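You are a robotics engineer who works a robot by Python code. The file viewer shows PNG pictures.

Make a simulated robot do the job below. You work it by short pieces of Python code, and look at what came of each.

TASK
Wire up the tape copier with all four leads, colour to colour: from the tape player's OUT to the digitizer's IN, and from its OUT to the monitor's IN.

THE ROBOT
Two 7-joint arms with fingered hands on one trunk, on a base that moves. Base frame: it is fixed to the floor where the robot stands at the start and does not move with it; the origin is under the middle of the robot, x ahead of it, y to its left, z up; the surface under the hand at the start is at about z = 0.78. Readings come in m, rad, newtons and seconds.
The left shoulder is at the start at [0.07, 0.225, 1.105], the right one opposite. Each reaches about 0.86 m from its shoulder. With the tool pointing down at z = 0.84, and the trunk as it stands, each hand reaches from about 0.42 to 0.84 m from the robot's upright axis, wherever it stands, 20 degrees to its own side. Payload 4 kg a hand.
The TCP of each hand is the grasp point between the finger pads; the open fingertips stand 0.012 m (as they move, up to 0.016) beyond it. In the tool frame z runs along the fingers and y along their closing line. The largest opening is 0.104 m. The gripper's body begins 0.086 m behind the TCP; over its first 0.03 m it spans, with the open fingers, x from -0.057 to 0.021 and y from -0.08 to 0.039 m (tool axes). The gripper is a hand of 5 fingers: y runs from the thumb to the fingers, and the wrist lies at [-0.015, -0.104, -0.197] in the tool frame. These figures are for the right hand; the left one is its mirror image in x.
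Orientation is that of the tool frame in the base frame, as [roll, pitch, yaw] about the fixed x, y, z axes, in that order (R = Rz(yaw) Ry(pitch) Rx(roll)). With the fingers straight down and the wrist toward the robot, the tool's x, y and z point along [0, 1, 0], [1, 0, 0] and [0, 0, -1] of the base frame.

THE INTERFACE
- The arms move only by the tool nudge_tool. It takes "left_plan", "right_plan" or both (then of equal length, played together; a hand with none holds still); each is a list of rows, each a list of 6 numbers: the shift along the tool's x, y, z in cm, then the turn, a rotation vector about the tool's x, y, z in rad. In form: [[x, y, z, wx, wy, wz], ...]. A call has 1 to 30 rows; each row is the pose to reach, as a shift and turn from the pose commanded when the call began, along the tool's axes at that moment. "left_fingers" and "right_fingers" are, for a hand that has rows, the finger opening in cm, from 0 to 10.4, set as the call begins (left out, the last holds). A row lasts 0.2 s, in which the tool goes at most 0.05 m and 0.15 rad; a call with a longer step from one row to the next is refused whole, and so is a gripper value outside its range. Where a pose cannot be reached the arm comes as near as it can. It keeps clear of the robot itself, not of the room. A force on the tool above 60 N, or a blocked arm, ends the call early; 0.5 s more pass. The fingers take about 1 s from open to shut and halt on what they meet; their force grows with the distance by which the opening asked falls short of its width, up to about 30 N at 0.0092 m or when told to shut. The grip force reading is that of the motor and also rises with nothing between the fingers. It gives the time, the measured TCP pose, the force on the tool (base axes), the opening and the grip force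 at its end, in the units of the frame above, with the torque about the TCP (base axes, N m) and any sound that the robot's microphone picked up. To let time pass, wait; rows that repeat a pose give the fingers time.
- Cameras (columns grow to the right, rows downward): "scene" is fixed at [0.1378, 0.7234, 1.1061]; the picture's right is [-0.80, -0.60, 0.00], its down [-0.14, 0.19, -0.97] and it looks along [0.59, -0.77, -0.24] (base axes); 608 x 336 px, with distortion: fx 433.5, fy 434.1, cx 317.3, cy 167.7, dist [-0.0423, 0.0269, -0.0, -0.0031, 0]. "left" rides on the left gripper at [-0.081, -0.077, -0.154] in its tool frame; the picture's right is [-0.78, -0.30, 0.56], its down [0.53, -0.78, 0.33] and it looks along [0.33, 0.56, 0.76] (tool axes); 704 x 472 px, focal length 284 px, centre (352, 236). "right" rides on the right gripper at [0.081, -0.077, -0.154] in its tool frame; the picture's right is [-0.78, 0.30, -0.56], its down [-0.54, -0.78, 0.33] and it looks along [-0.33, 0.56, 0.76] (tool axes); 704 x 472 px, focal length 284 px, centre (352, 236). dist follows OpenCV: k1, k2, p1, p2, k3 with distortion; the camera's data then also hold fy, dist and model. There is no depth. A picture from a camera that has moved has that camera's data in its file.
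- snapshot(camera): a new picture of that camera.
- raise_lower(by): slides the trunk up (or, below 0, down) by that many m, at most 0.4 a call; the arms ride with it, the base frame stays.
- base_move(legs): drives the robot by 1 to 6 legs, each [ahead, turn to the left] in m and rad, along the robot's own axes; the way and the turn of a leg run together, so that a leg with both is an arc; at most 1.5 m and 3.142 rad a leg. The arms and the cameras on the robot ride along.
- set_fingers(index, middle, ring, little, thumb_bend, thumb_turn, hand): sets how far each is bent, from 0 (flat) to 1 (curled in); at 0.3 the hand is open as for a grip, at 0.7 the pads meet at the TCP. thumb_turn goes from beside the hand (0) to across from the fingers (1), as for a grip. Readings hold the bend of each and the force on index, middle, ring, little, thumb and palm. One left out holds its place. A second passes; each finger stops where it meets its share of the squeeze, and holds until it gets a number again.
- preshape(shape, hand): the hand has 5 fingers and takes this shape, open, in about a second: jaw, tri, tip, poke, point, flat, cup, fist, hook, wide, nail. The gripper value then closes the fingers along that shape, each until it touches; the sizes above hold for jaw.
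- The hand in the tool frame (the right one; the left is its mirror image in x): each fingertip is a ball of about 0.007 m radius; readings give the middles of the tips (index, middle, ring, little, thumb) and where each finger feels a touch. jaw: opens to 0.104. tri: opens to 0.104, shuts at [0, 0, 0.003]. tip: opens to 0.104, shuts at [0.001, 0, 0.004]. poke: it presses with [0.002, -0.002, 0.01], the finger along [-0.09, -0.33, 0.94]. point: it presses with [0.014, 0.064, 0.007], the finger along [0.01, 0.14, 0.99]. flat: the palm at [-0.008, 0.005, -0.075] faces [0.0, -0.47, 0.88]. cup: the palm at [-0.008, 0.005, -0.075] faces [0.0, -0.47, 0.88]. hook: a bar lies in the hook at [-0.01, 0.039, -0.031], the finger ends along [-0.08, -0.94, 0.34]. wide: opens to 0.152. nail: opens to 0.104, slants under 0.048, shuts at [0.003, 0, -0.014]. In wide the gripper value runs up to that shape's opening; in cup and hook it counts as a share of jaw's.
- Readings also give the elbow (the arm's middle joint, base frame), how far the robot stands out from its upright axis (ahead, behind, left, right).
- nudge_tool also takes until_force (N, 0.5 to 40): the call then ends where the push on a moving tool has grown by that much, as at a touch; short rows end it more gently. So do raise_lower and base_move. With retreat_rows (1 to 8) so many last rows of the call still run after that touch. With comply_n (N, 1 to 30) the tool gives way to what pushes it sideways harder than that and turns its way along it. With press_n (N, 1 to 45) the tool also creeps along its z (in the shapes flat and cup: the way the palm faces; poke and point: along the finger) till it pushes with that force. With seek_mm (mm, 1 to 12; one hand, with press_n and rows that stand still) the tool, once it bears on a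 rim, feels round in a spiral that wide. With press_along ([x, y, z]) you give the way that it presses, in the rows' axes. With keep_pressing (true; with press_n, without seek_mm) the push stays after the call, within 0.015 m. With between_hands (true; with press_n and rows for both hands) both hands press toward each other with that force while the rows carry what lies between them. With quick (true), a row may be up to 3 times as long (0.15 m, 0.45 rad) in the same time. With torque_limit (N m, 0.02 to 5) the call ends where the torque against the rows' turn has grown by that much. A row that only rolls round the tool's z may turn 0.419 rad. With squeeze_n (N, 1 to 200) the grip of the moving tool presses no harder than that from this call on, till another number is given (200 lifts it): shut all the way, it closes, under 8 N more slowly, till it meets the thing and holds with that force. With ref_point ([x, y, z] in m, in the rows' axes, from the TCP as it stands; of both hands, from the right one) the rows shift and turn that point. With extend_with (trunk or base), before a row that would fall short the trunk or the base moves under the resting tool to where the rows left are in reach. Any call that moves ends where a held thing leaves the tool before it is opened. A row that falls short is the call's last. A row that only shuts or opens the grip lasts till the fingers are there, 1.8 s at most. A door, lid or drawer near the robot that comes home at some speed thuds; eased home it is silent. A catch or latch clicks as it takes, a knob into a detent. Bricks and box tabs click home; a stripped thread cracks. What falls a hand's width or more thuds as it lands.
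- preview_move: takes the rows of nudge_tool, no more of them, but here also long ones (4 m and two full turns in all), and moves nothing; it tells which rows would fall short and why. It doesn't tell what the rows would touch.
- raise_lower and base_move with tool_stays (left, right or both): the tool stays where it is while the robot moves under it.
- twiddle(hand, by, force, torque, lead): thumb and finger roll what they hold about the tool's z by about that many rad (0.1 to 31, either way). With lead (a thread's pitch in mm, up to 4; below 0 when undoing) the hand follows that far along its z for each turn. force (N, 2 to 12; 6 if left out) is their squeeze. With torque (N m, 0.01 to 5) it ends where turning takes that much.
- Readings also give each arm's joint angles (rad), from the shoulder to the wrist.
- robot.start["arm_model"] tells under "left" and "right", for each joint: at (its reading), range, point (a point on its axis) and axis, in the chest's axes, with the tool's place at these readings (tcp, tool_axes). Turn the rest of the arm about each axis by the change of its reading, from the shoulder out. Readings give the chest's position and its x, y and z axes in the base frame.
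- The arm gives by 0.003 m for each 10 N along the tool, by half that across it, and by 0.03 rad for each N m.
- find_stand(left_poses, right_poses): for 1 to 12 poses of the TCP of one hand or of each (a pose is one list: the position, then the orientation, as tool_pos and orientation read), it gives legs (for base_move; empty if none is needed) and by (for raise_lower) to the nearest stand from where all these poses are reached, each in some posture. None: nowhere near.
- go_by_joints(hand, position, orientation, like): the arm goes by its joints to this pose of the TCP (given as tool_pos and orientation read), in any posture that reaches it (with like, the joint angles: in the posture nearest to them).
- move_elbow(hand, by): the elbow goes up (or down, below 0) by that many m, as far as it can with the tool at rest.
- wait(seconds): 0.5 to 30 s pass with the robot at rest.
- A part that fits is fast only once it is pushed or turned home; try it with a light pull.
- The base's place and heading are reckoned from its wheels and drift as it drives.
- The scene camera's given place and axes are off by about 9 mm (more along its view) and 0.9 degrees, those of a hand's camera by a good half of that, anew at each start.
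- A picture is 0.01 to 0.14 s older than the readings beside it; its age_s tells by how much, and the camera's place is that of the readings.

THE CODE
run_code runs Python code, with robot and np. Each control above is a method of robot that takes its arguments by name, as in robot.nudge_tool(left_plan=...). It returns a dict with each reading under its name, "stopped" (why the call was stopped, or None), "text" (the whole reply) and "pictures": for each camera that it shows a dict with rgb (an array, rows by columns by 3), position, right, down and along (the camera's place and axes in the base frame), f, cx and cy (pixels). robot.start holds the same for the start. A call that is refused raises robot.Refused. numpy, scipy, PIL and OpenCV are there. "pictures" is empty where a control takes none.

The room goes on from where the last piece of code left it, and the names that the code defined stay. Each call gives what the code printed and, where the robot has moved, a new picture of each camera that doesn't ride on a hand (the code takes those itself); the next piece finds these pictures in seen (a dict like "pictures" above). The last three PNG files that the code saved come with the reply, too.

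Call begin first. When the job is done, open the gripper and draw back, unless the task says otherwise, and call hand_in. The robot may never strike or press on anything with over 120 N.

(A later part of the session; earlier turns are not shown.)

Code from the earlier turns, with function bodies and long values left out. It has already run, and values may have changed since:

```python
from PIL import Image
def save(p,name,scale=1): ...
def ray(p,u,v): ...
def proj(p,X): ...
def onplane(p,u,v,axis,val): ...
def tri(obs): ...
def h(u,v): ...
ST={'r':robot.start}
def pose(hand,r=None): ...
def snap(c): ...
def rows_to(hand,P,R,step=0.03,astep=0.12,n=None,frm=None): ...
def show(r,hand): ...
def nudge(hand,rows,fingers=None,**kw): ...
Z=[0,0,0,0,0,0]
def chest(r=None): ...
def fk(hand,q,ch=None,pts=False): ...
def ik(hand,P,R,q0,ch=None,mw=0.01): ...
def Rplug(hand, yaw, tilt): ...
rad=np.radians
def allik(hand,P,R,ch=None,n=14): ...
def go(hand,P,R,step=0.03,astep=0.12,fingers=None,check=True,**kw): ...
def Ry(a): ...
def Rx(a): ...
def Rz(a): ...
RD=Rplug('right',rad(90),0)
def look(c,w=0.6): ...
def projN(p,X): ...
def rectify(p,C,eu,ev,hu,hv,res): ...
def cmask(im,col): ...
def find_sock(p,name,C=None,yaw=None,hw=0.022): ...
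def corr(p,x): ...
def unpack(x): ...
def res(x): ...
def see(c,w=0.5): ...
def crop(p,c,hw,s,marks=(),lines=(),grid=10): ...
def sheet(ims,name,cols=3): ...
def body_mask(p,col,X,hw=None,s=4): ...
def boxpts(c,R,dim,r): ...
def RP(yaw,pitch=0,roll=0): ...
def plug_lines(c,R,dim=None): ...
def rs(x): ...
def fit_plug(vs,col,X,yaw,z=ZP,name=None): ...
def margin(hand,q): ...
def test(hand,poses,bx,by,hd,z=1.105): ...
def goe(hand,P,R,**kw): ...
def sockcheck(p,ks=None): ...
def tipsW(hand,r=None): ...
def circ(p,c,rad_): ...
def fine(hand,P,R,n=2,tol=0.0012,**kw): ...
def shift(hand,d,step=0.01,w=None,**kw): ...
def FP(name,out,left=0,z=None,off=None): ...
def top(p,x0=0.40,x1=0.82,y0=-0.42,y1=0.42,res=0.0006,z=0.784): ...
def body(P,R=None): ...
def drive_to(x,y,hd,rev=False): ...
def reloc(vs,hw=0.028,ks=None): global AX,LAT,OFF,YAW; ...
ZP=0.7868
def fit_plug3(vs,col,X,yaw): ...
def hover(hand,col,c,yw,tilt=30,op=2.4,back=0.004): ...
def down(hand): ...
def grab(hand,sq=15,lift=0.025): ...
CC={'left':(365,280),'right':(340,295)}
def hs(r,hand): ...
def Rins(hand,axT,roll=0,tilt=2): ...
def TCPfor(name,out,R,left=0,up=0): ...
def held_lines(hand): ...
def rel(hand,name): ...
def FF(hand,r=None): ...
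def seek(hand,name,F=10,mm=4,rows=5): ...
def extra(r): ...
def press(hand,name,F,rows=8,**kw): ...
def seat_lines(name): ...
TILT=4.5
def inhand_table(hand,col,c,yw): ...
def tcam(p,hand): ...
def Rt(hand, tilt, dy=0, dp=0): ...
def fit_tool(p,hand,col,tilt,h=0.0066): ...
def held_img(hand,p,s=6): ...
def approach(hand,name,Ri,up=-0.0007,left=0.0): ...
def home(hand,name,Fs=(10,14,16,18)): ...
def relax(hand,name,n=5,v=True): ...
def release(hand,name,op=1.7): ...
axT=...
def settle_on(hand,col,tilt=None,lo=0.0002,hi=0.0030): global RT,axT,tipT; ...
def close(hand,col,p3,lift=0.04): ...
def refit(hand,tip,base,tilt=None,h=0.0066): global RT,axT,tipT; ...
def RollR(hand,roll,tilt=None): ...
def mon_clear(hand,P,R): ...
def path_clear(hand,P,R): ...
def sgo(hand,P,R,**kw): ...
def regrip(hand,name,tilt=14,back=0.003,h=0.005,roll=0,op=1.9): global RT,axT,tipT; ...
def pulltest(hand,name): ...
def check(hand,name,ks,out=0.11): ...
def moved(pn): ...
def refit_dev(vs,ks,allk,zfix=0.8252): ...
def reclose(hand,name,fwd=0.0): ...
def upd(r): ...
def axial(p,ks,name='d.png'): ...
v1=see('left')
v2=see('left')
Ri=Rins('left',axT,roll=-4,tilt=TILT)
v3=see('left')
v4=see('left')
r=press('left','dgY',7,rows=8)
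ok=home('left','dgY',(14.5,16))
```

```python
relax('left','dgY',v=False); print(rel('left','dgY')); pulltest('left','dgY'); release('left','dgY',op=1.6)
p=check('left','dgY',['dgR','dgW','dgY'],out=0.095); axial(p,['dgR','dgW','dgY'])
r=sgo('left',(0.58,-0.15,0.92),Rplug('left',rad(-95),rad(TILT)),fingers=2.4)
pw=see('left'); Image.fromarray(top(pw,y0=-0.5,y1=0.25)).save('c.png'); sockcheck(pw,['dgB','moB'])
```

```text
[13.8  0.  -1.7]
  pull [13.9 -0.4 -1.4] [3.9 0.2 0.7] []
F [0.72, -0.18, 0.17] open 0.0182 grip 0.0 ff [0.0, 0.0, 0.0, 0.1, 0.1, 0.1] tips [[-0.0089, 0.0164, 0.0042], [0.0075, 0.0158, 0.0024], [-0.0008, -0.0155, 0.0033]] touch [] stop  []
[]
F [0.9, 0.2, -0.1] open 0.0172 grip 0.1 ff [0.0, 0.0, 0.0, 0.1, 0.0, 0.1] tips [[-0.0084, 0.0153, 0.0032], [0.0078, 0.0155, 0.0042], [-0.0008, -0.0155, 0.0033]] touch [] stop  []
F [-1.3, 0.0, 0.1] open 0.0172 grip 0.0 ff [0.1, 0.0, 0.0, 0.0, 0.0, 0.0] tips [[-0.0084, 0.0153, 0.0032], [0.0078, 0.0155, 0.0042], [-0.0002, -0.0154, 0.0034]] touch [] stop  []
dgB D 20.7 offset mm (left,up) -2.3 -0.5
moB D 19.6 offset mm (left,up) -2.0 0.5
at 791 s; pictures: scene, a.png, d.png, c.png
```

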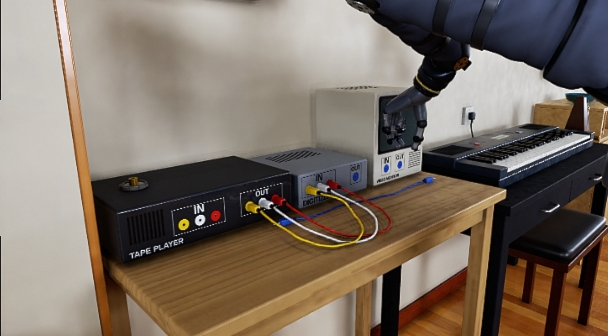

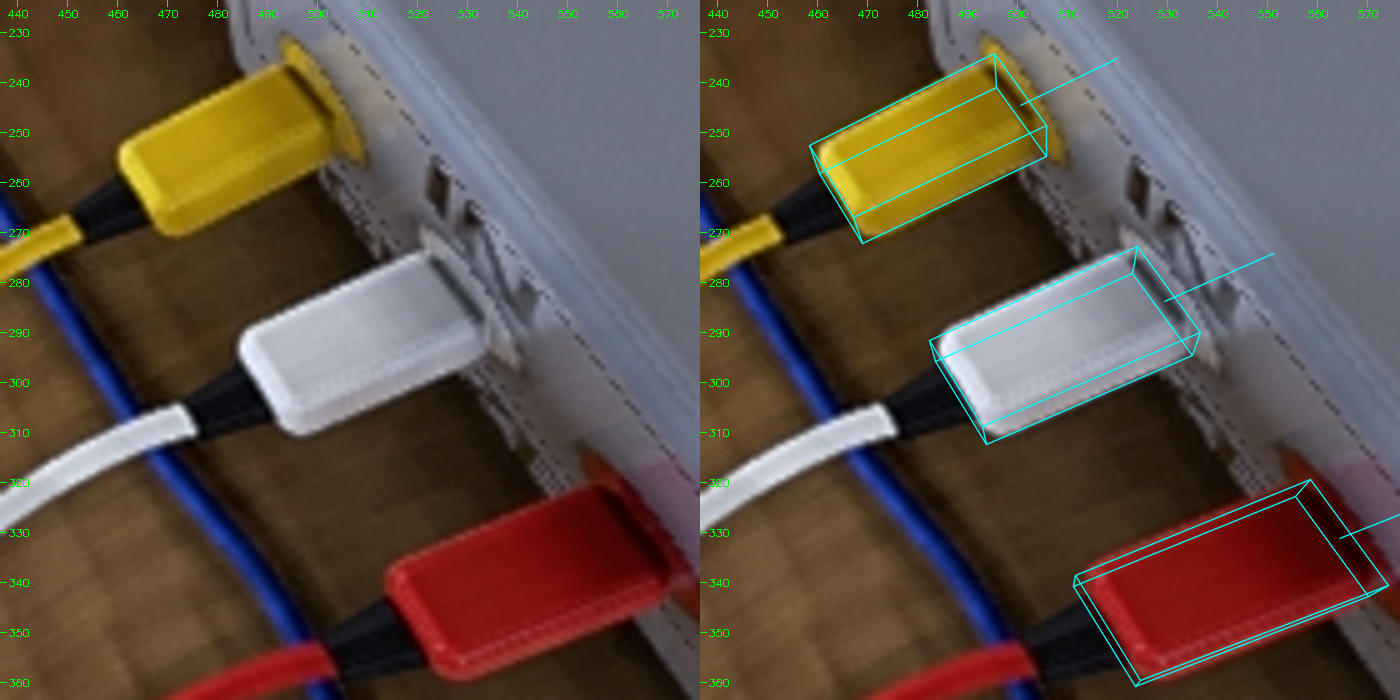

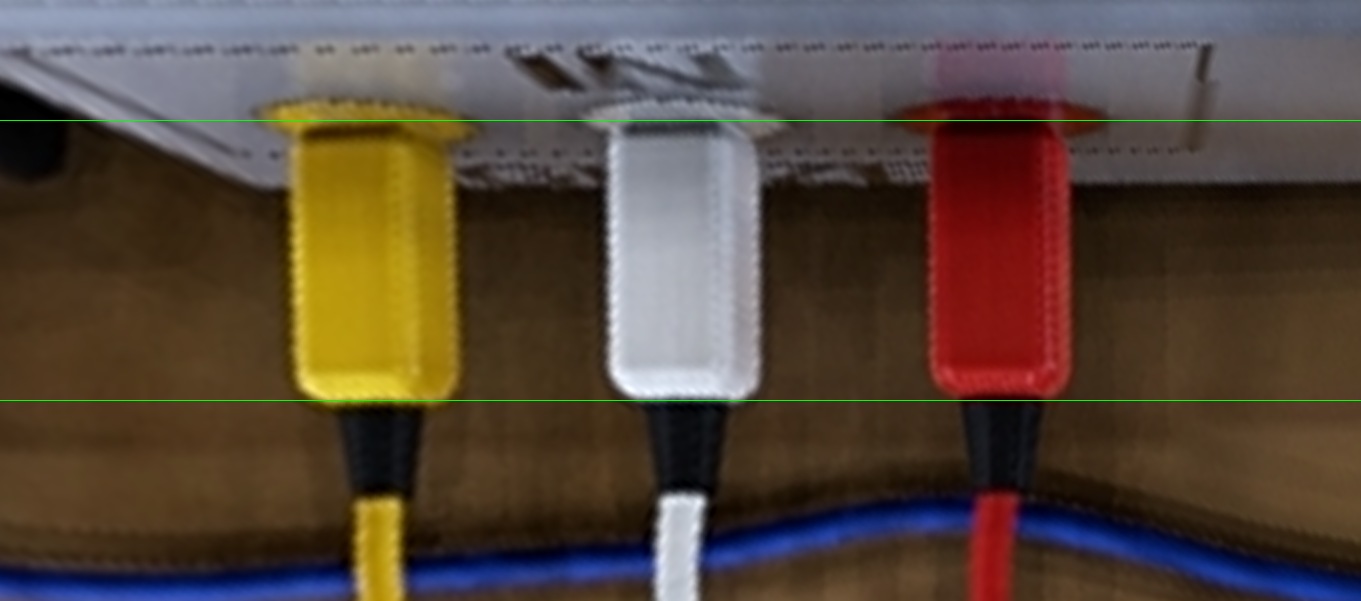

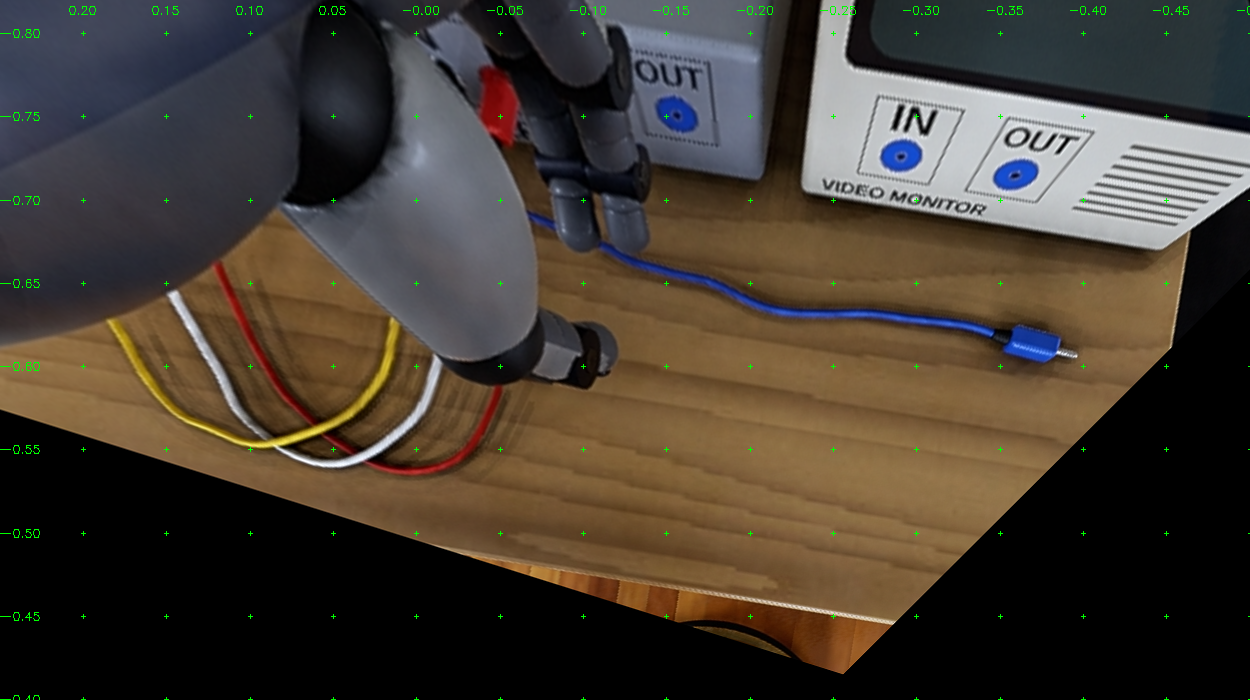

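```python
c,yw,e=fit_plug([pw],'B',(0.613,-0.37),rad(-105),z=ZP); print(c,np.degrees(yw),e)
go('left',c+[-0.01,0.03,0.06],Rplug('left',yw,rad(2)),step=0.015)
p1=see('left'); c,yw,e=fit_plug([p1],'B',c,yw,z=ZP); print(c,np.degrees(yw),e)
R=Rplug('left',yw,rad(2))
go('left',c+[0,0,0.024],R,step=0.012); upd(robot.wait(seconds=.5)); print(fine('left',c+[0,0,0.022],R))
p3,ok=settle_on('left','B',tilt=2,lo=-0.002,hi=0.002)
if ok: close('left','B',p3,lift=0.03)
for P in [(0.52,-0.42,0.86),(0.48,-0.47,0.95),(0.47,-0.5,0.97)]: print(P,robot.preview_move(left_plan=rows_to('left',P,Rplug('left',rad(-105),rad(2))))['text'][:200])
print(ST['r']['right_tool_pos'],ST['r']['right_elbow'])
```

```text
[ 0.6124 -0.367   0.7868] -105.37976053763505 0.45057527993476215
  go: left err [-0.002  -0.0002 -0.0027] 0.008 None
[ 0.6131 -0.3667  0.7868] -104.46092147267092 0.36335463126352985
[-0.0007  0.0013  0.0006]
z [0.6116, -0.3657, 0.7928] touch [None, [0.0129, 0.0174, 0.0119], None, None, None] ff [0.1, 1.4, 0.1, 0.1, 0.1, 0.1] F [-0.26, 0.14, 1.13]
  plug ahead/left mm [-1.2  1. ] yaw 0.9 fit 0.35
F [0.09, 0.49, 1.47] open 0.025 grip 0.0 ff [0.0, 1.3, 0.1, 0.0, 0.1, 0.0] tips [[-0.0082, 0.0184, 0.0036], [0.0083, 0.019, 0.0049], [-0.0002, -0.0203, 0.003]] touch [[0.0126, 0.017, 0.0117]] stop  []
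F [0.35, 0.02, 1.23] open 0.0097 grip 5.8 ff [2.7, 3.5, 0.0, 0.1, 5.3, 0.1] tips [[-0.0077, 0.01, 0.0041], [0.009, 0.0104, 0.0037], [-0.001, -0.0143, 0.0037]] touch [[-0.0086, 0.005, 0.0039], [0.0105, 0.0057, 0.0065], [0.0003, -0.0088, 0.003]] stop  []
F [0.15, -0.01, 0.63] open 0.0081 grip 16.2 ff [7.6, 6.7, 0.1, 0.0, 14.2, 0.0] tips [[-0.0086, 0.0088, 0.0039], [0.009, 0.0104, 0.0037], [-0.0002, -0.0128, 0.0026]] touch [[-0.0095, 0.0037, 0.0046], [0.0088, 0.0048, 0.0031], [0.0006, -0.0077, 0.0032]] stop  []
F [0.4, 0.2, 0.1] open 0.008 grip 15.4 ff [7.4, 6.9, 0.0, 0.0, 14.1, 0.0] tips [[-0.0086, 0.0088, 0.0039], [0.009, 0.0104, 0.0037], [-0.0002, -0.0128, 0.0026]] touch [[-0.0094, 0.0037, 0.0039], [0.0085, 0.0052, 0.003], [-0.0007, -0.0084, 0.0035]] stop  []
(0.52, -0.42, 0.86) every row is in reach
left fingertips at the last pose, as now bent (base frame): [[0.526, -0.43, 0.856], [0.532, -0.413, 0.856], [0.523, -0.391, 0.924], [0.525, -0.379, 0.93], [0.507, -0.415, 0.857]]
(0.48, -0.47, 0.95) left hand would fall short: row 6, 7, 8 (row 6: the arm would meet the robot's body; short by 0.025 m and 0.0 rad; no clear posture reaches the last pose from here; it does with the tool turned by [-0
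(0.47, -0.5, 0.97) left hand would fall short: row 5, 6, 7, 8, 9 (row 5: the arm would meet the robot's body; short by 0.016 m and 0.0 rad; no clear posture reaches the last pose from here; it does with the tool turned 
[0.4128, -0.5214, 1.1203] [0.1257, -0.6555, 1.106]
at 808 s; pictures: scene, b.png
```

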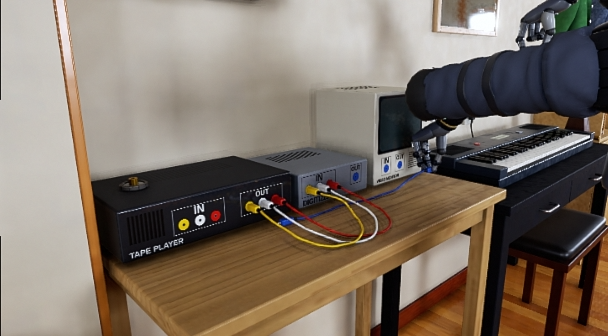

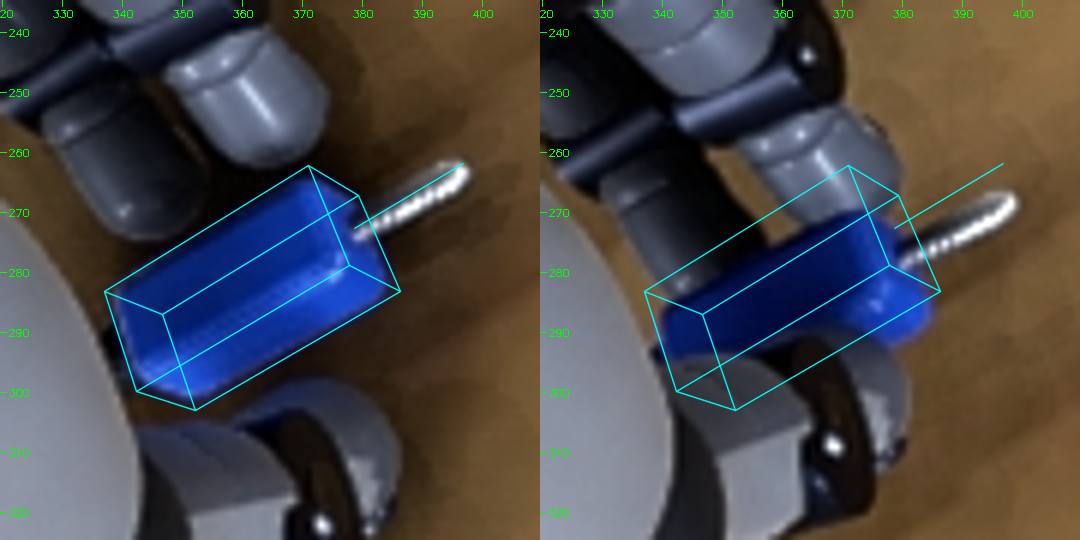

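```python
r=go('left',(0.56,-0.40,0.92),Rplug('left',rad(-100),rad(2)),step=0.007,until_force=3); hs(r,'left')
r=upd(robot.base_move(legs=[[0,float(rad(-12))]],until_force=3)); print(r['robot x, y, heading']); show(r,'left'); hs(r,'left')
pS=see('scene'); Image.fromarray(crop(pS,(385,190),100,5,grid=0)).save('a.png'); Image.fromarray(top(pS)).save('c.png')
```

```text
F [-0.4, 0.0, 0.5] open 0.0083 grip 16.2 ff [8.7, 7.0, 0.0, 0.0, 15.7, 0.0] tips [[-0.0068, 0.0084, 0.0037], [0.009, 0.0104, 0.0037], [-0.0006, -0.0124, 0.0019]] touch [[-0.0074, 0.0048, 0.0039], [0.0086, 0.0052, 0.003], [0.0001, -0.0081, 0.0033]] stop  []
[0.0603, -0.0956, -0.38]
left pos [ 0.4884 -0.4933  0.9202] ori [3.139 0.033 1.186] F [1.0, -1.3, 0.1] open 0.0062 grip 16.3 q [1.548, -0.291, -1.487, 1.157, 0.878, -1.525, 1.443] stopped None
F [1.0, -1.3, 0.1] open 0.0062 grip 16.3 ff [8.2, 6.0, 0.0, 0.1, 14.3, 0.1] tips [[-0.0066, 0.0089, 0.0037], [0.0096, 0.0087, 0.0047], [0.0002, -0.0132, 0.0026]] touch [[-0.0069, 0.0048, 0.004], [0.0089, 0.0047, 0.0048], [0.0006, -0.0093, 0.0025]] stop  []
at 816 s; pictures: scene, a.png, c.png
```

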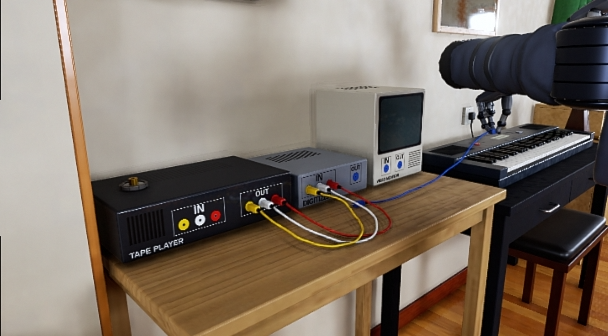

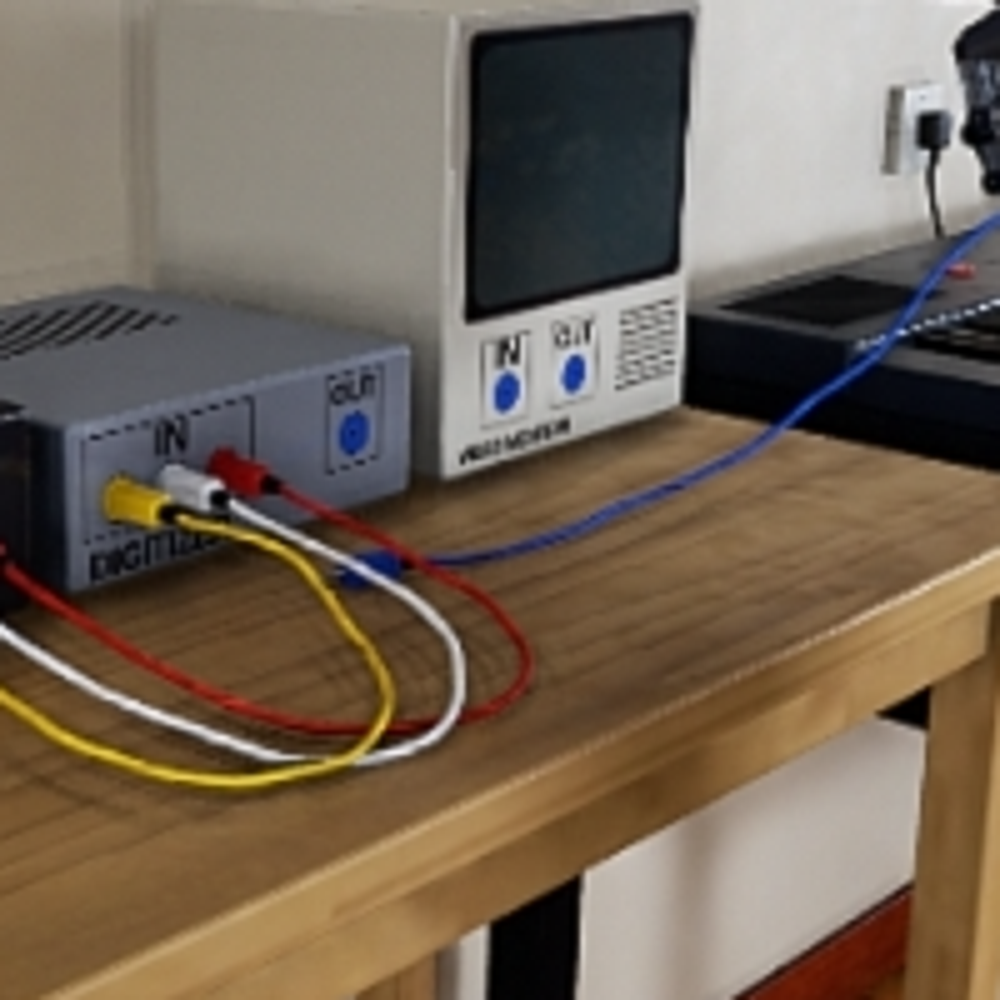

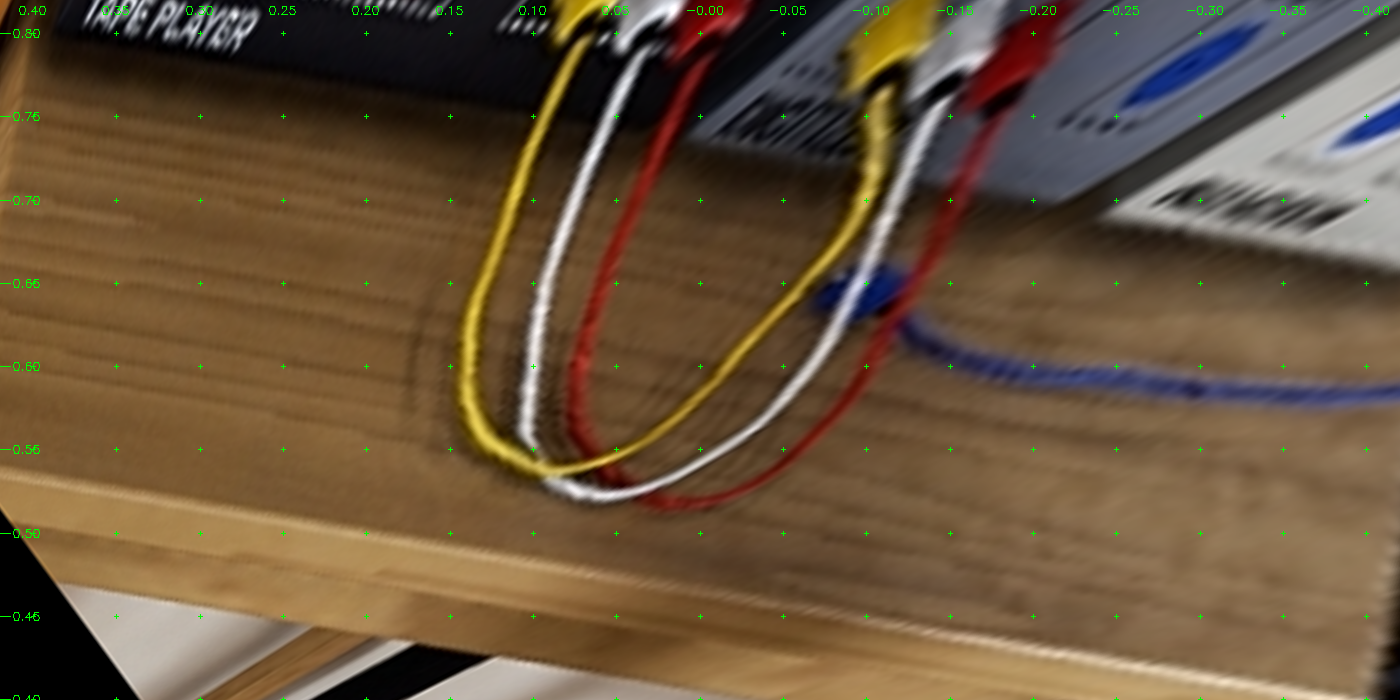

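```python
r=shift('left',[0,0,0.04],step=0.007,until_force=3)
r=upd(robot.base_move(legs=[[0,float(rad(-4))]],until_force=3)); print(r['robot x, y, heading']); show(r,'left'); hs(r,'left')
pS=see('scene'); Image.fromarray(crop(pS,(400,180),100,5,grid=0)).save('a.png'); Image.fromarray(top(pS)).save('c.png')
```

```text
[0.0591, -0.091, -0.449]
left pos [ 0.4582 -0.5232  0.9617] ori [3.139 0.034 1.117] F [-0.1, -0.9, -0.6] open 0.0064 grip 16.4 q [1.672, -0.298, -1.497, 1.134, 1.004, -1.525, 1.433] stopped None
F [-0.1, -0.9, -0.6] open 0.0064 grip 16.4 ff [8.0, 7.2, 0.0, 0.0, 15.2, 0.0] tips [[-0.0077, 0.01, 0.0047], [0.0096, 0.0087, 0.0047], [0.0008, -0.0137, 0.0027]] touch [[-0.0083, 0.0043, 0.0045], [0.0099, 0.0044, 0.0037], [0.0008, -0.0089, 0.0025]] stop  []
at 820 s; pictures: scene, a.png, c.png
```

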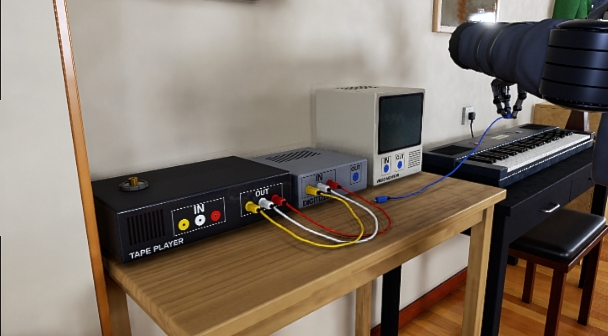

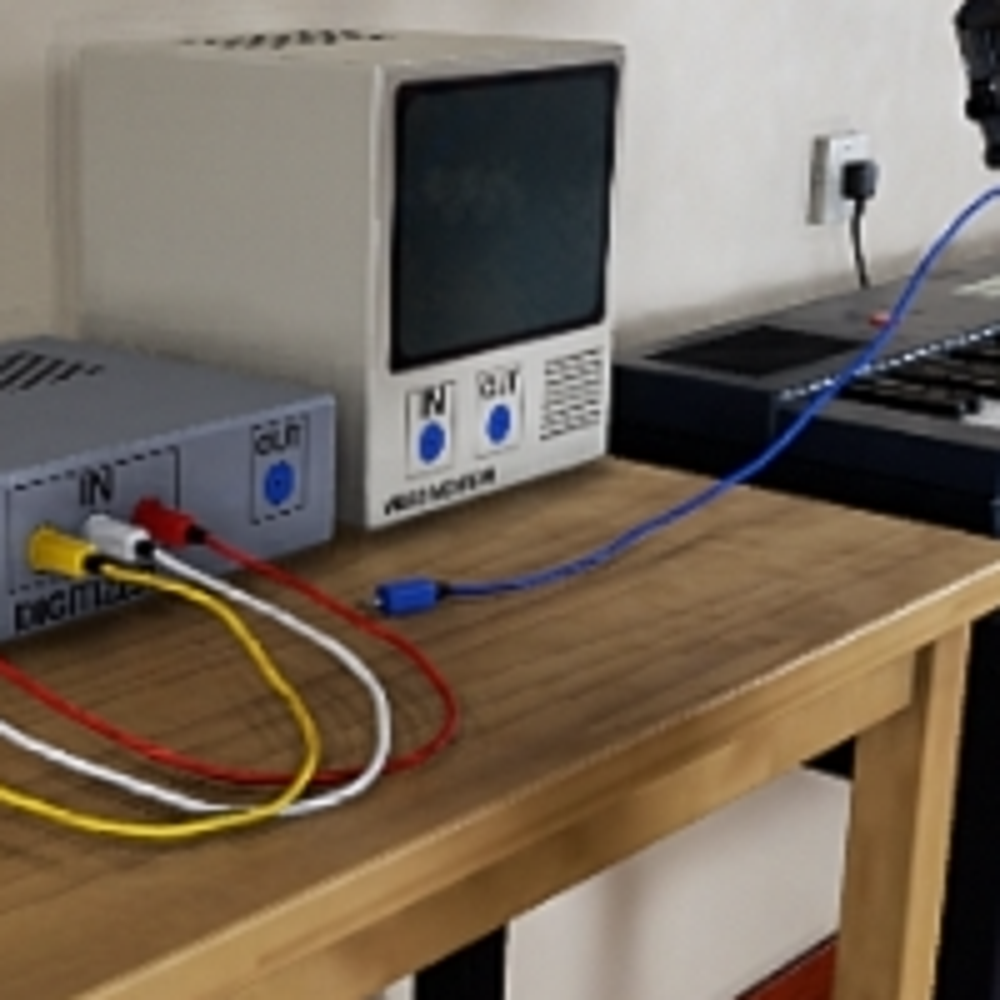

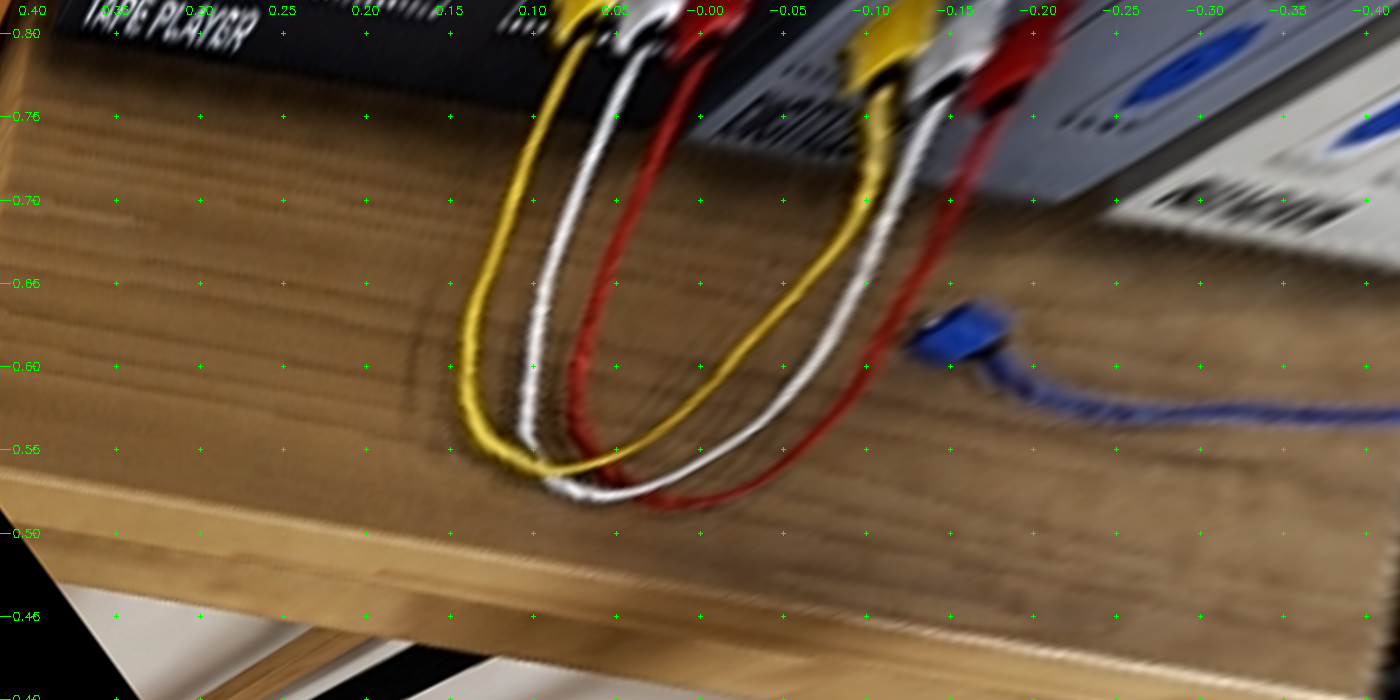

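```python
P,R=body((0.36,-0.48,1.14),RD); print(robot.preview_move(right_plan=rows_to('right',P,Rz(-20)@R))['text'][:100])
r=go('right',P,Rz(-20)@R,check='warn'); show(r,'right')
for P in [(0.54,-0.35,0.80),(0.54,-0.31,0.80),(0.51,-0.33,0.80)]:
    for hd in (-10,-25,-40):
        R=Rplug('left',rad(hd),rad(2))
        print(P,hd,robot.preview_move(left_plan=rows_to('left',P,R))['text'].split('\n')[0][:130],min(mon_clear('left',np.array(P),R).values()))
```

```text
every row is in reach
right fingertips at the last pose, as now bent (base frame): [[0.192, -0.685, 
right pos [ 0.1749 -0.6795  1.1411] ori [ 3.138 -0.001  0.778] F [-0.5, -0.4, 0.2] open 0.0175 grip 0.1 q [1.461, 1.662, -0.592, 1.998, -1.607, 1.845, -2.525] stopped None
(0.54, -0.35, 0.8) -10 every row is in reach 0.035
(0.54, -0.35, 0.8) -25 every row is in reach 0.065
(0.54, -0.35, 0.8) -40 every row is in reach 0.096
(0.54, -0.31, 0.8) -10 every row is in reach 0.04
(0.54, -0.31, 0.8) -25 every row is in reach 0.065
(0.54, -0.31, 0.8) -40 every row is in reach 0.094
(0.51, -0.33, 0.8) -10 every row is in reach 0.066
(0.51, -0.33, 0.8) -25 every row is in reach 0.093
(0.51, -0.33, 0.8) -40 every row is in reach 0.123
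at 821 s; pictures: scene
```

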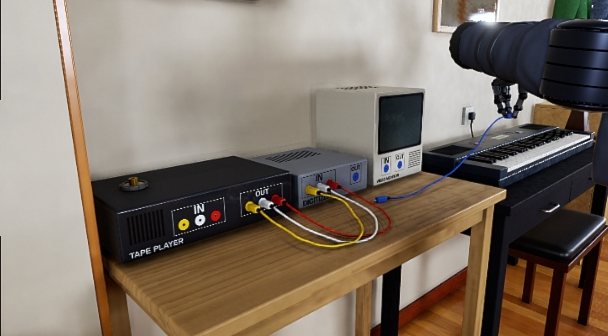

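```python
r=sgo('left',(0.47,-0.43,0.89),Rplug('left',rad(-60),rad(2)),step=0.007,astep=0.05,until_force=3); hs(r,'left')
r=sgo('left',(0.548,-0.345,0.815),Rplug('left',rad(-2),rad(2)),step=0.007,astep=0.05,until_force=3); hs(r,'left'); show(r,'left')
p=see('left'); save(p,'a.png',1.5)
pS=see('scene',0); Image.fromarray(crop(pS,(420,190),100,5,grid=0)).save('b.png')
```

```text
F [-0.6, 0.3, -0.1] open 0.0072 grip 16.1 ff [8.1, 6.6, 0.1, 0.1, 14.7, 0.0] tips [[-0.0077, 0.01, 0.0047], [0.0092, 0.0087, 0.0042], [0.0003, -0.0142, 0.0034]] touch [[-0.0079, 0.0038, 0.0039], [0.0086, 0.0046, 0.0043], [0.0001, -0.0087, 0.0033]] stop  []
F [0.8, -0.1, -0.3] open 0.0072 grip 16.4 ff [8.1, 6.7, 0.0, 0.0, 14.7, 0.0] tips [[-0.0077, 0.01, 0.0047], [0.0092, 0.0087, 0.0042], [0.0003, -0.0142, 0.0034]] touch [[-0.0082, 0.0042, 0.0037], [0.0089, 0.0045, 0.0038], [-0.0005, -0.0093, 0.0033]] stop  []
left pos [ 0.5476 -0.3435  0.8139] ori [3.139 0.038 3.104] F [0.8, -0.1, -0.3] open 0.0072 grip 16.4 q [1.468, -0.255, -1.751, 0.73, 1.471, -2.026, 2.96] stopped None
at 833 s; pictures: scene, a.png, b.png
```

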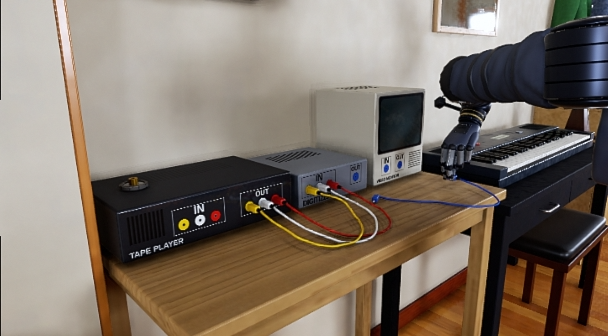

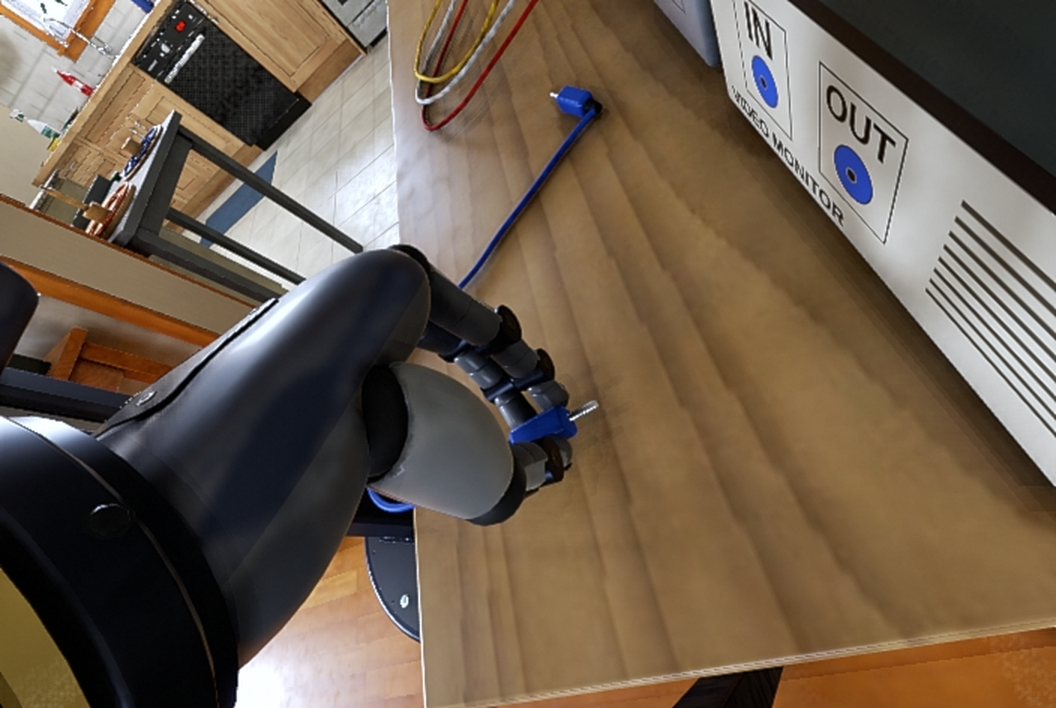

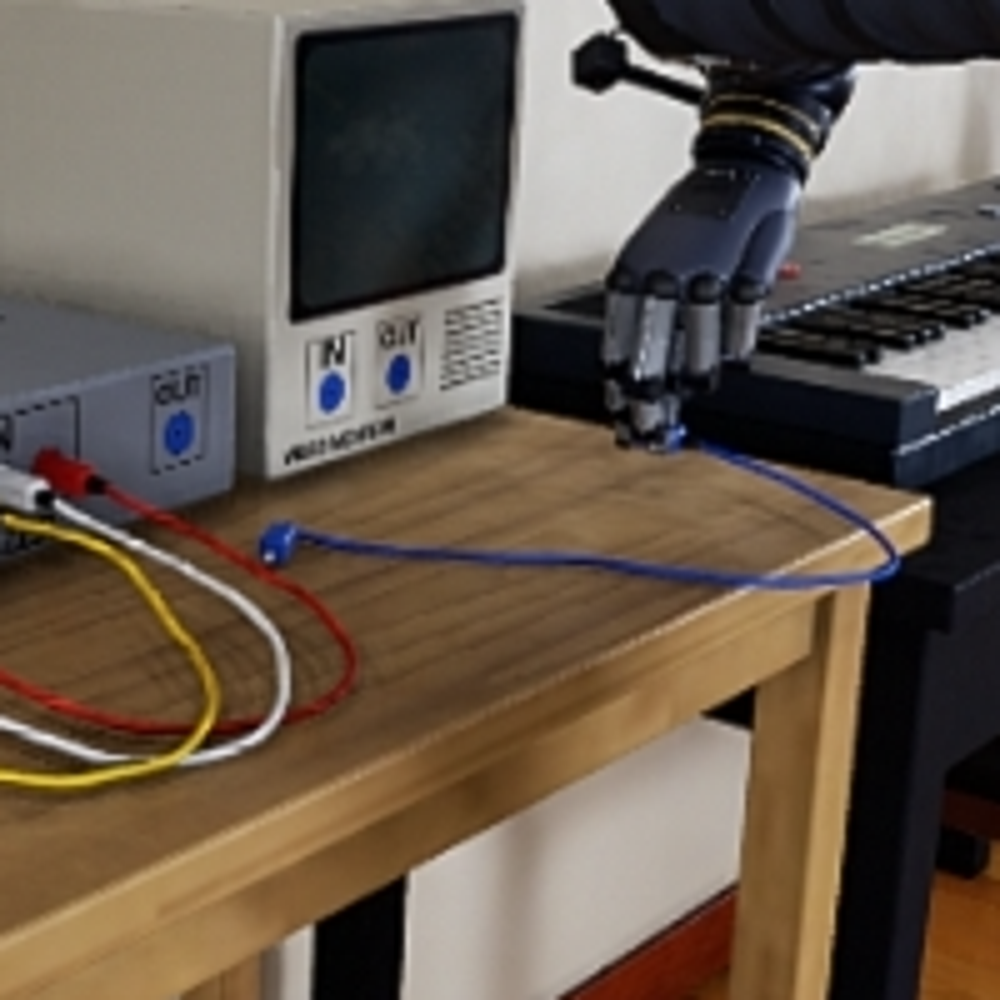

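```python
Rl=Rplug('left',rad(-15),rad(2)); Pl=np.array([0.572,-0.335,0.806]); print(mon_clear('left',Pl,Rl))
r=sgo('left',Pl,Rl,step=0.005,astep=0.04,until_force=3); hs(r,'left')
r=shift('left',[0,0,-0.02],step=0.0015,until_force=2.5); hs(r,'left'); print(r['left_tool_pos'])
r=nudge('left',[Z]*5,fingers=1.8); hs(r,'left')
pa=see('left')
r=nudge('left',[Z]*5,fingers=2.6); hs(r,'left')
pb=see('left')
sheet([crop(p,CC['left'],60,5) for p in (pa,pb)],'a.png',2)
pS=see('scene',0); Image.fromarray(crop(pS,(420,190),100,5,grid=0)).save('b.png')
```

```text
{'cam': 0.012, 'wrist': 0.093, 'stalk': 0.068, 'thumb': 0.094}
F [0.2, -0.4, 0.6] open 0.0072 grip 15.7 ff [8.1, 6.6, 0.1, 0.1, 14.7, 0.0] tips [[-0.0077, 0.01, 0.0047], [0.0092, 0.0087, 0.0042], [0.0003, -0.0142, 0.0034]] touch [[-0.0089, 0.0036, 0.0038], [0.0092, 0.0051, 0.0041], [0.0001, -0.0084, 0.0026]] stop  []
F [-0.4, -0.2, -0.4] open 0.0073 grip 16.0 ff [8.3, 6.7, 0.0, 0.0, 14.9, 0.0] tips [[-0.0077, 0.01, 0.0047], [0.0092, 0.0087, 0.0042], [0.0003, -0.0142, 0.0034]] touch [[-0.008, 0.0039, 0.0037], [0.0095, 0.0048, 0.0037], [-0.0001, -0.0088, 0.003]] stop stopped in row 12 (left hand): the force on the tool changed []
[0.5719, -0.3367, 0.793]
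F [-0.06, 0.08, 0.82] open 0.0182 grip 0.1 ff [0.2, 0.1, 0.0, 0.1, 0.0, 0.0] tips [[-0.0088, 0.0126, 0.0041], [0.0088, 0.0141, 0.0043], [-0.0003, -0.018, 0.0034]] touch [] stop  []
F [-0.23, -0.22, 0.27] open 0.0278 grip 0.2 ff [0.1, 0.1, 0.0, 0.0, 0.1, 0.0] tips [[-0.0083, 0.02, 0.0039], [0.0086, 0.0205, 0.0031], [0.0008, -0.0204, 0.0023]] touch [] stop  []
at 842 s; pictures: scene, a.png, b.png
```

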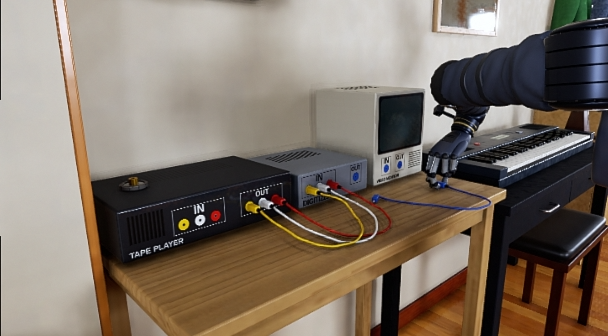

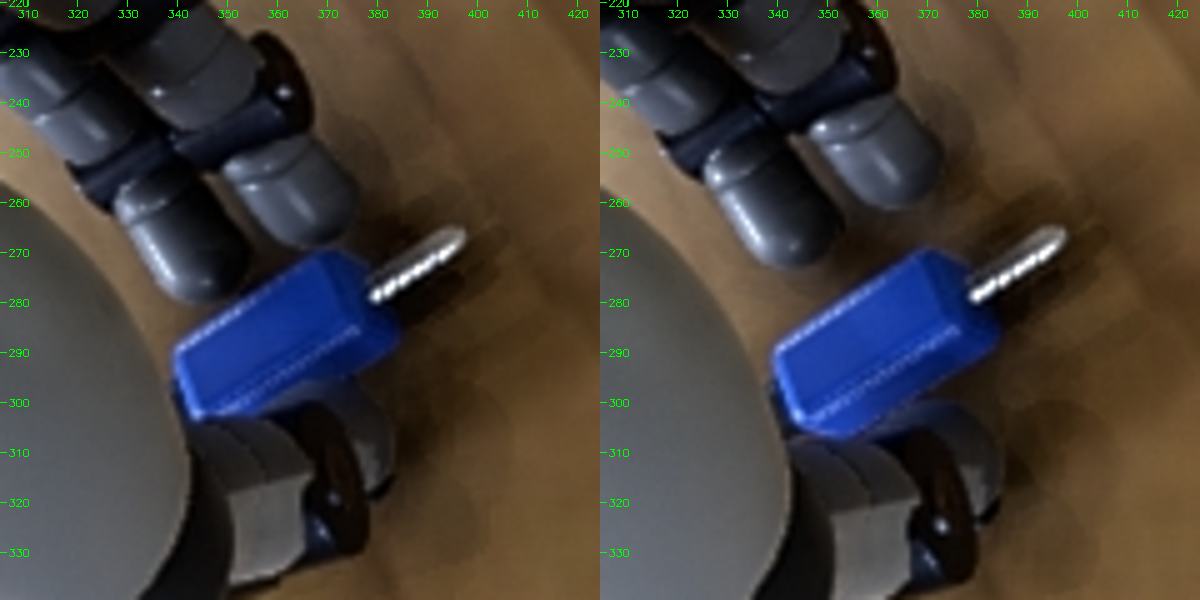

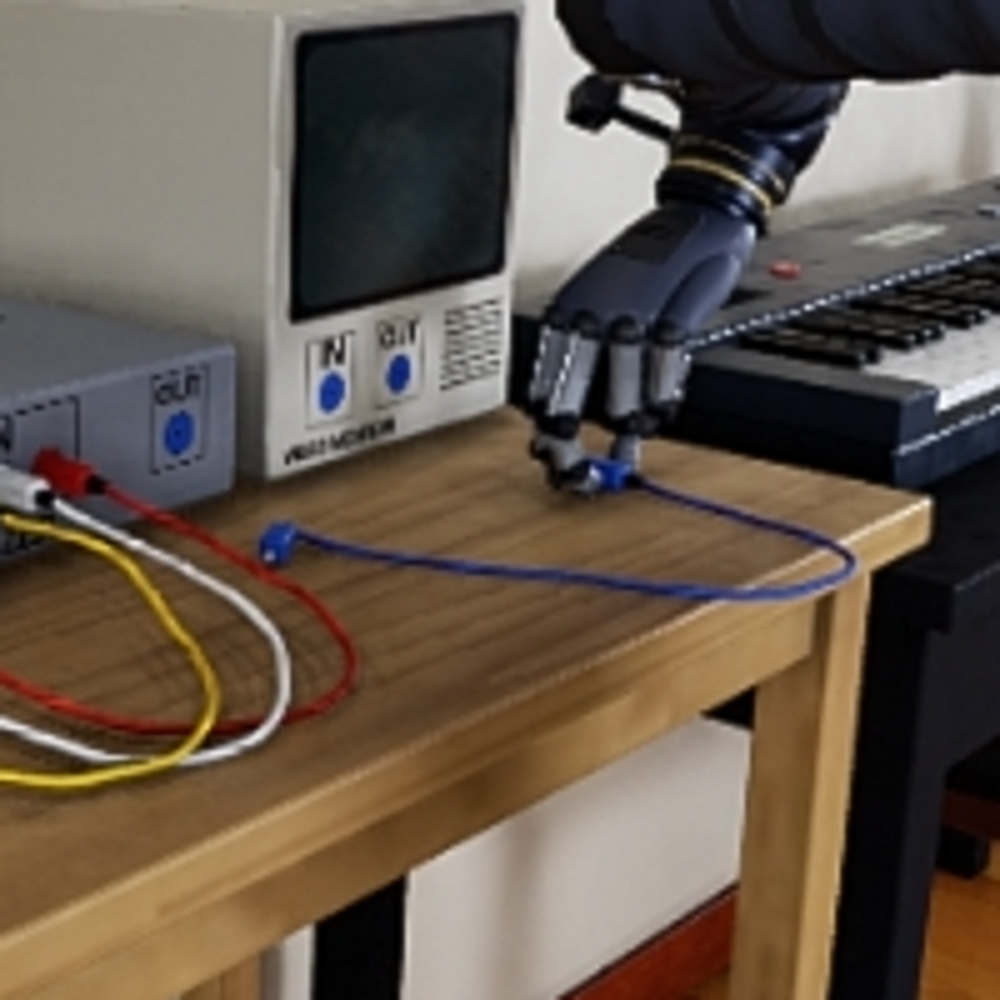

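```python
r=shift('left',[-0.004,0,0.03],step=0.005,until_force=4)
r=sgo('left',(0.52,-0.28,0.90),Rplug('left',rad(-50),rad(2)))
r=sgo('left',(0.54,-0.15,1.0),Rplug('left',rad(-100),0))
P,R=body((0.45,0.28,1.10),RD); r=go('left',P,R)
r=upd(robot.move_elbow(hand='left',by=-0.2)); print(r['left_elbow'],r['stands out'])
P,R=body((0.45,-0.24,1.08),RD); r=go('right',P,R); show(r,'right')
x,y,hd=r['robot x, y, heading']
rp=[('blue1',np.array([.635,-.14,.793]),Rplug('right',rad(128),rad(TILT))),('blue2',np.array([.57,-.337,.793]),Rplug('right',rad(-10),rad(TILT))),('moB',FP('moB',.015),RollR('right',-8)),('dgB',FP('dgB',.015),RollR('right',0))]
for b in [(x,y,10),(x,y,20),(x,y,30),(x+0.03,y+0.05,15),(x+0.04,y+0.1,5)]: test('right',rp,*np.round(b,3))
```

```text
[0.5079, 0.2481, 1.0758] [0.505, 0.27, 0.579, 0.62]
right pos [ 0.3591 -0.5024  1.0798] ori [-3.14   0.001  1.121] F [0.3, 0.2, 0.5] open 0.0175 grip 0.0 q [1.653, 1.063, -0.963, 2.189, -1.728, 1.806, -2.114] stopped None
right 0.059 -0.091 10.0 blue1:0.56/q2=0.86/q4=1.8 blue2:0.28/q2=0.80/q4=1.9 moB:0.22/q2=0.38/q4=1.3 dgB:0.24/q2=0.14/q4=1.0
right 0.059 -0.091 20.0 blue1:0.56/q2=1.14/q4=2.0 blue2:0.19/q2=1.12/q4=2.0 moB:0.20/q2=0.67/q4=1.5 dgB:0.25/q2=0.43/q4=1.2
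right 0.059 -0.091 30.0 blue1:0.44/q2=1.42/q4=2.1 blue2:0.11/q2=1.44/q4=2.1 moB:0.13/q2=0.99/q4=1.6 dgB:0.23/q2=0.73/q4=1.4
right 0.089 -0.041 15.0 blue1:0.50/q2=1.18/q4=2.0 blue2:0.18/q2=1.17/q4=2.1 moB:0.21/q2=0.70/q4=1.6 dgB:0.28/q2=0.46/q4=1.4
right 0.099 0.009 5.0 blue1:0.34/q2=1.04/q4=1.9 blue2:0.25/q2=1.02/q4=2.0 moB:0.25/q2=0.56/q4=1.5 dgB:0.30/q2=0.33/q4=1.3
at 854 s; pictures: scene
```

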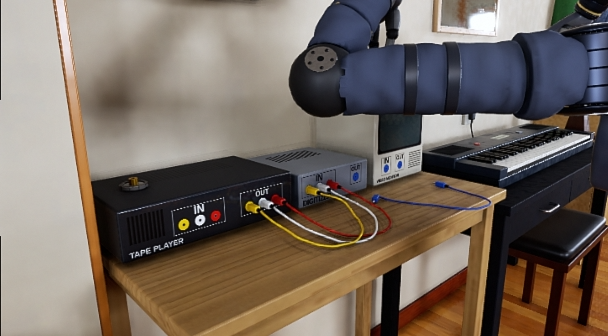

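```python
r=upd(robot.base_move(legs=[[0,float(rad(14)-hd)]])); print(r['robot x, y, heading'],r['stopped'])
P,R=body((0.42,0.33,1.22),RD); r=go('left',P,R,check='warn')
vs=[]
for P,R in [((0.56,-0.28,0.93),Rplug('right',rad(85),0)),((0.58,-0.30,0.86),Ry(-10)@Rplug('right',rad(70),rad(5))),((0.56,-0.27,0.86),Rplug('right',rad(35),rad(20))),((0.535,-0.335,0.85),Rplug('right',rad(0),rad(12)))]:
    r=sgo('right',P,R,fingers=2.4); vs.append(see('right')); show(ST['r'],'right')
for p in vs: sockcheck(p,['dgB','moB']); print()
save(vs[1],'a.png',1.5); save(vs[-1],'b.png',1.5)
```

```text
[0.0595, -0.0921, 0.23] None
right pos [ 0.5588 -0.2808  0.9301] ori [-3.137  0.002  1.486] F [0.2, 0.8, -0.3] open 0.0239 grip 0.0 q [1.3, 1.286, -1.122, 2.384, -2.117, 1.616, -1.819] stopped None
right pos [ 0.5791 -0.2998  0.8611] ori [ 2.974 -0.152  1.243] F [0.0, 0.0, -0.8] open 0.0239 grip 0.1 q [1.051, 1.346, -1.265, 2.424, -2.625, 1.468, -1.393] stopped None
right pos [ 0.5608 -0.2699  0.8595] ori [ 3.134 -0.342  0.609] F [-1.2, -0.7, -0.3] open 0.0239 grip 0.1 q [1.098, 1.082, -1.257, 2.41, -2.482, 1.953, -0.721] stopped None
right pos [ 0.5355 -0.3357  0.8483] ori [-3.133 -0.213 -0.003] F [-0.3, 0.5, -1.1] open 0.0239 grip 0.0 q [1.59, 1.073, -1.798, 2.258, -1.986, 2.011, -0.12] stopped None
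dgB D 20.3 offset mm (left,up) -5.1 -1.1
moB D 18.6 offset mm (left,up) -4.5 -1.5

dgB D 20.5 offset mm (left,up) -6.0 -0.4
moB D 19.3 offset mm (left,up) -5.4 -0.7

dgB D 20.4 offset mm (left,up) -5.0 -0.1
moB D 19.1 offset mm (left,up) -4.7 -0.5
at 866 s; pictures: scene, a.png, b.png
```

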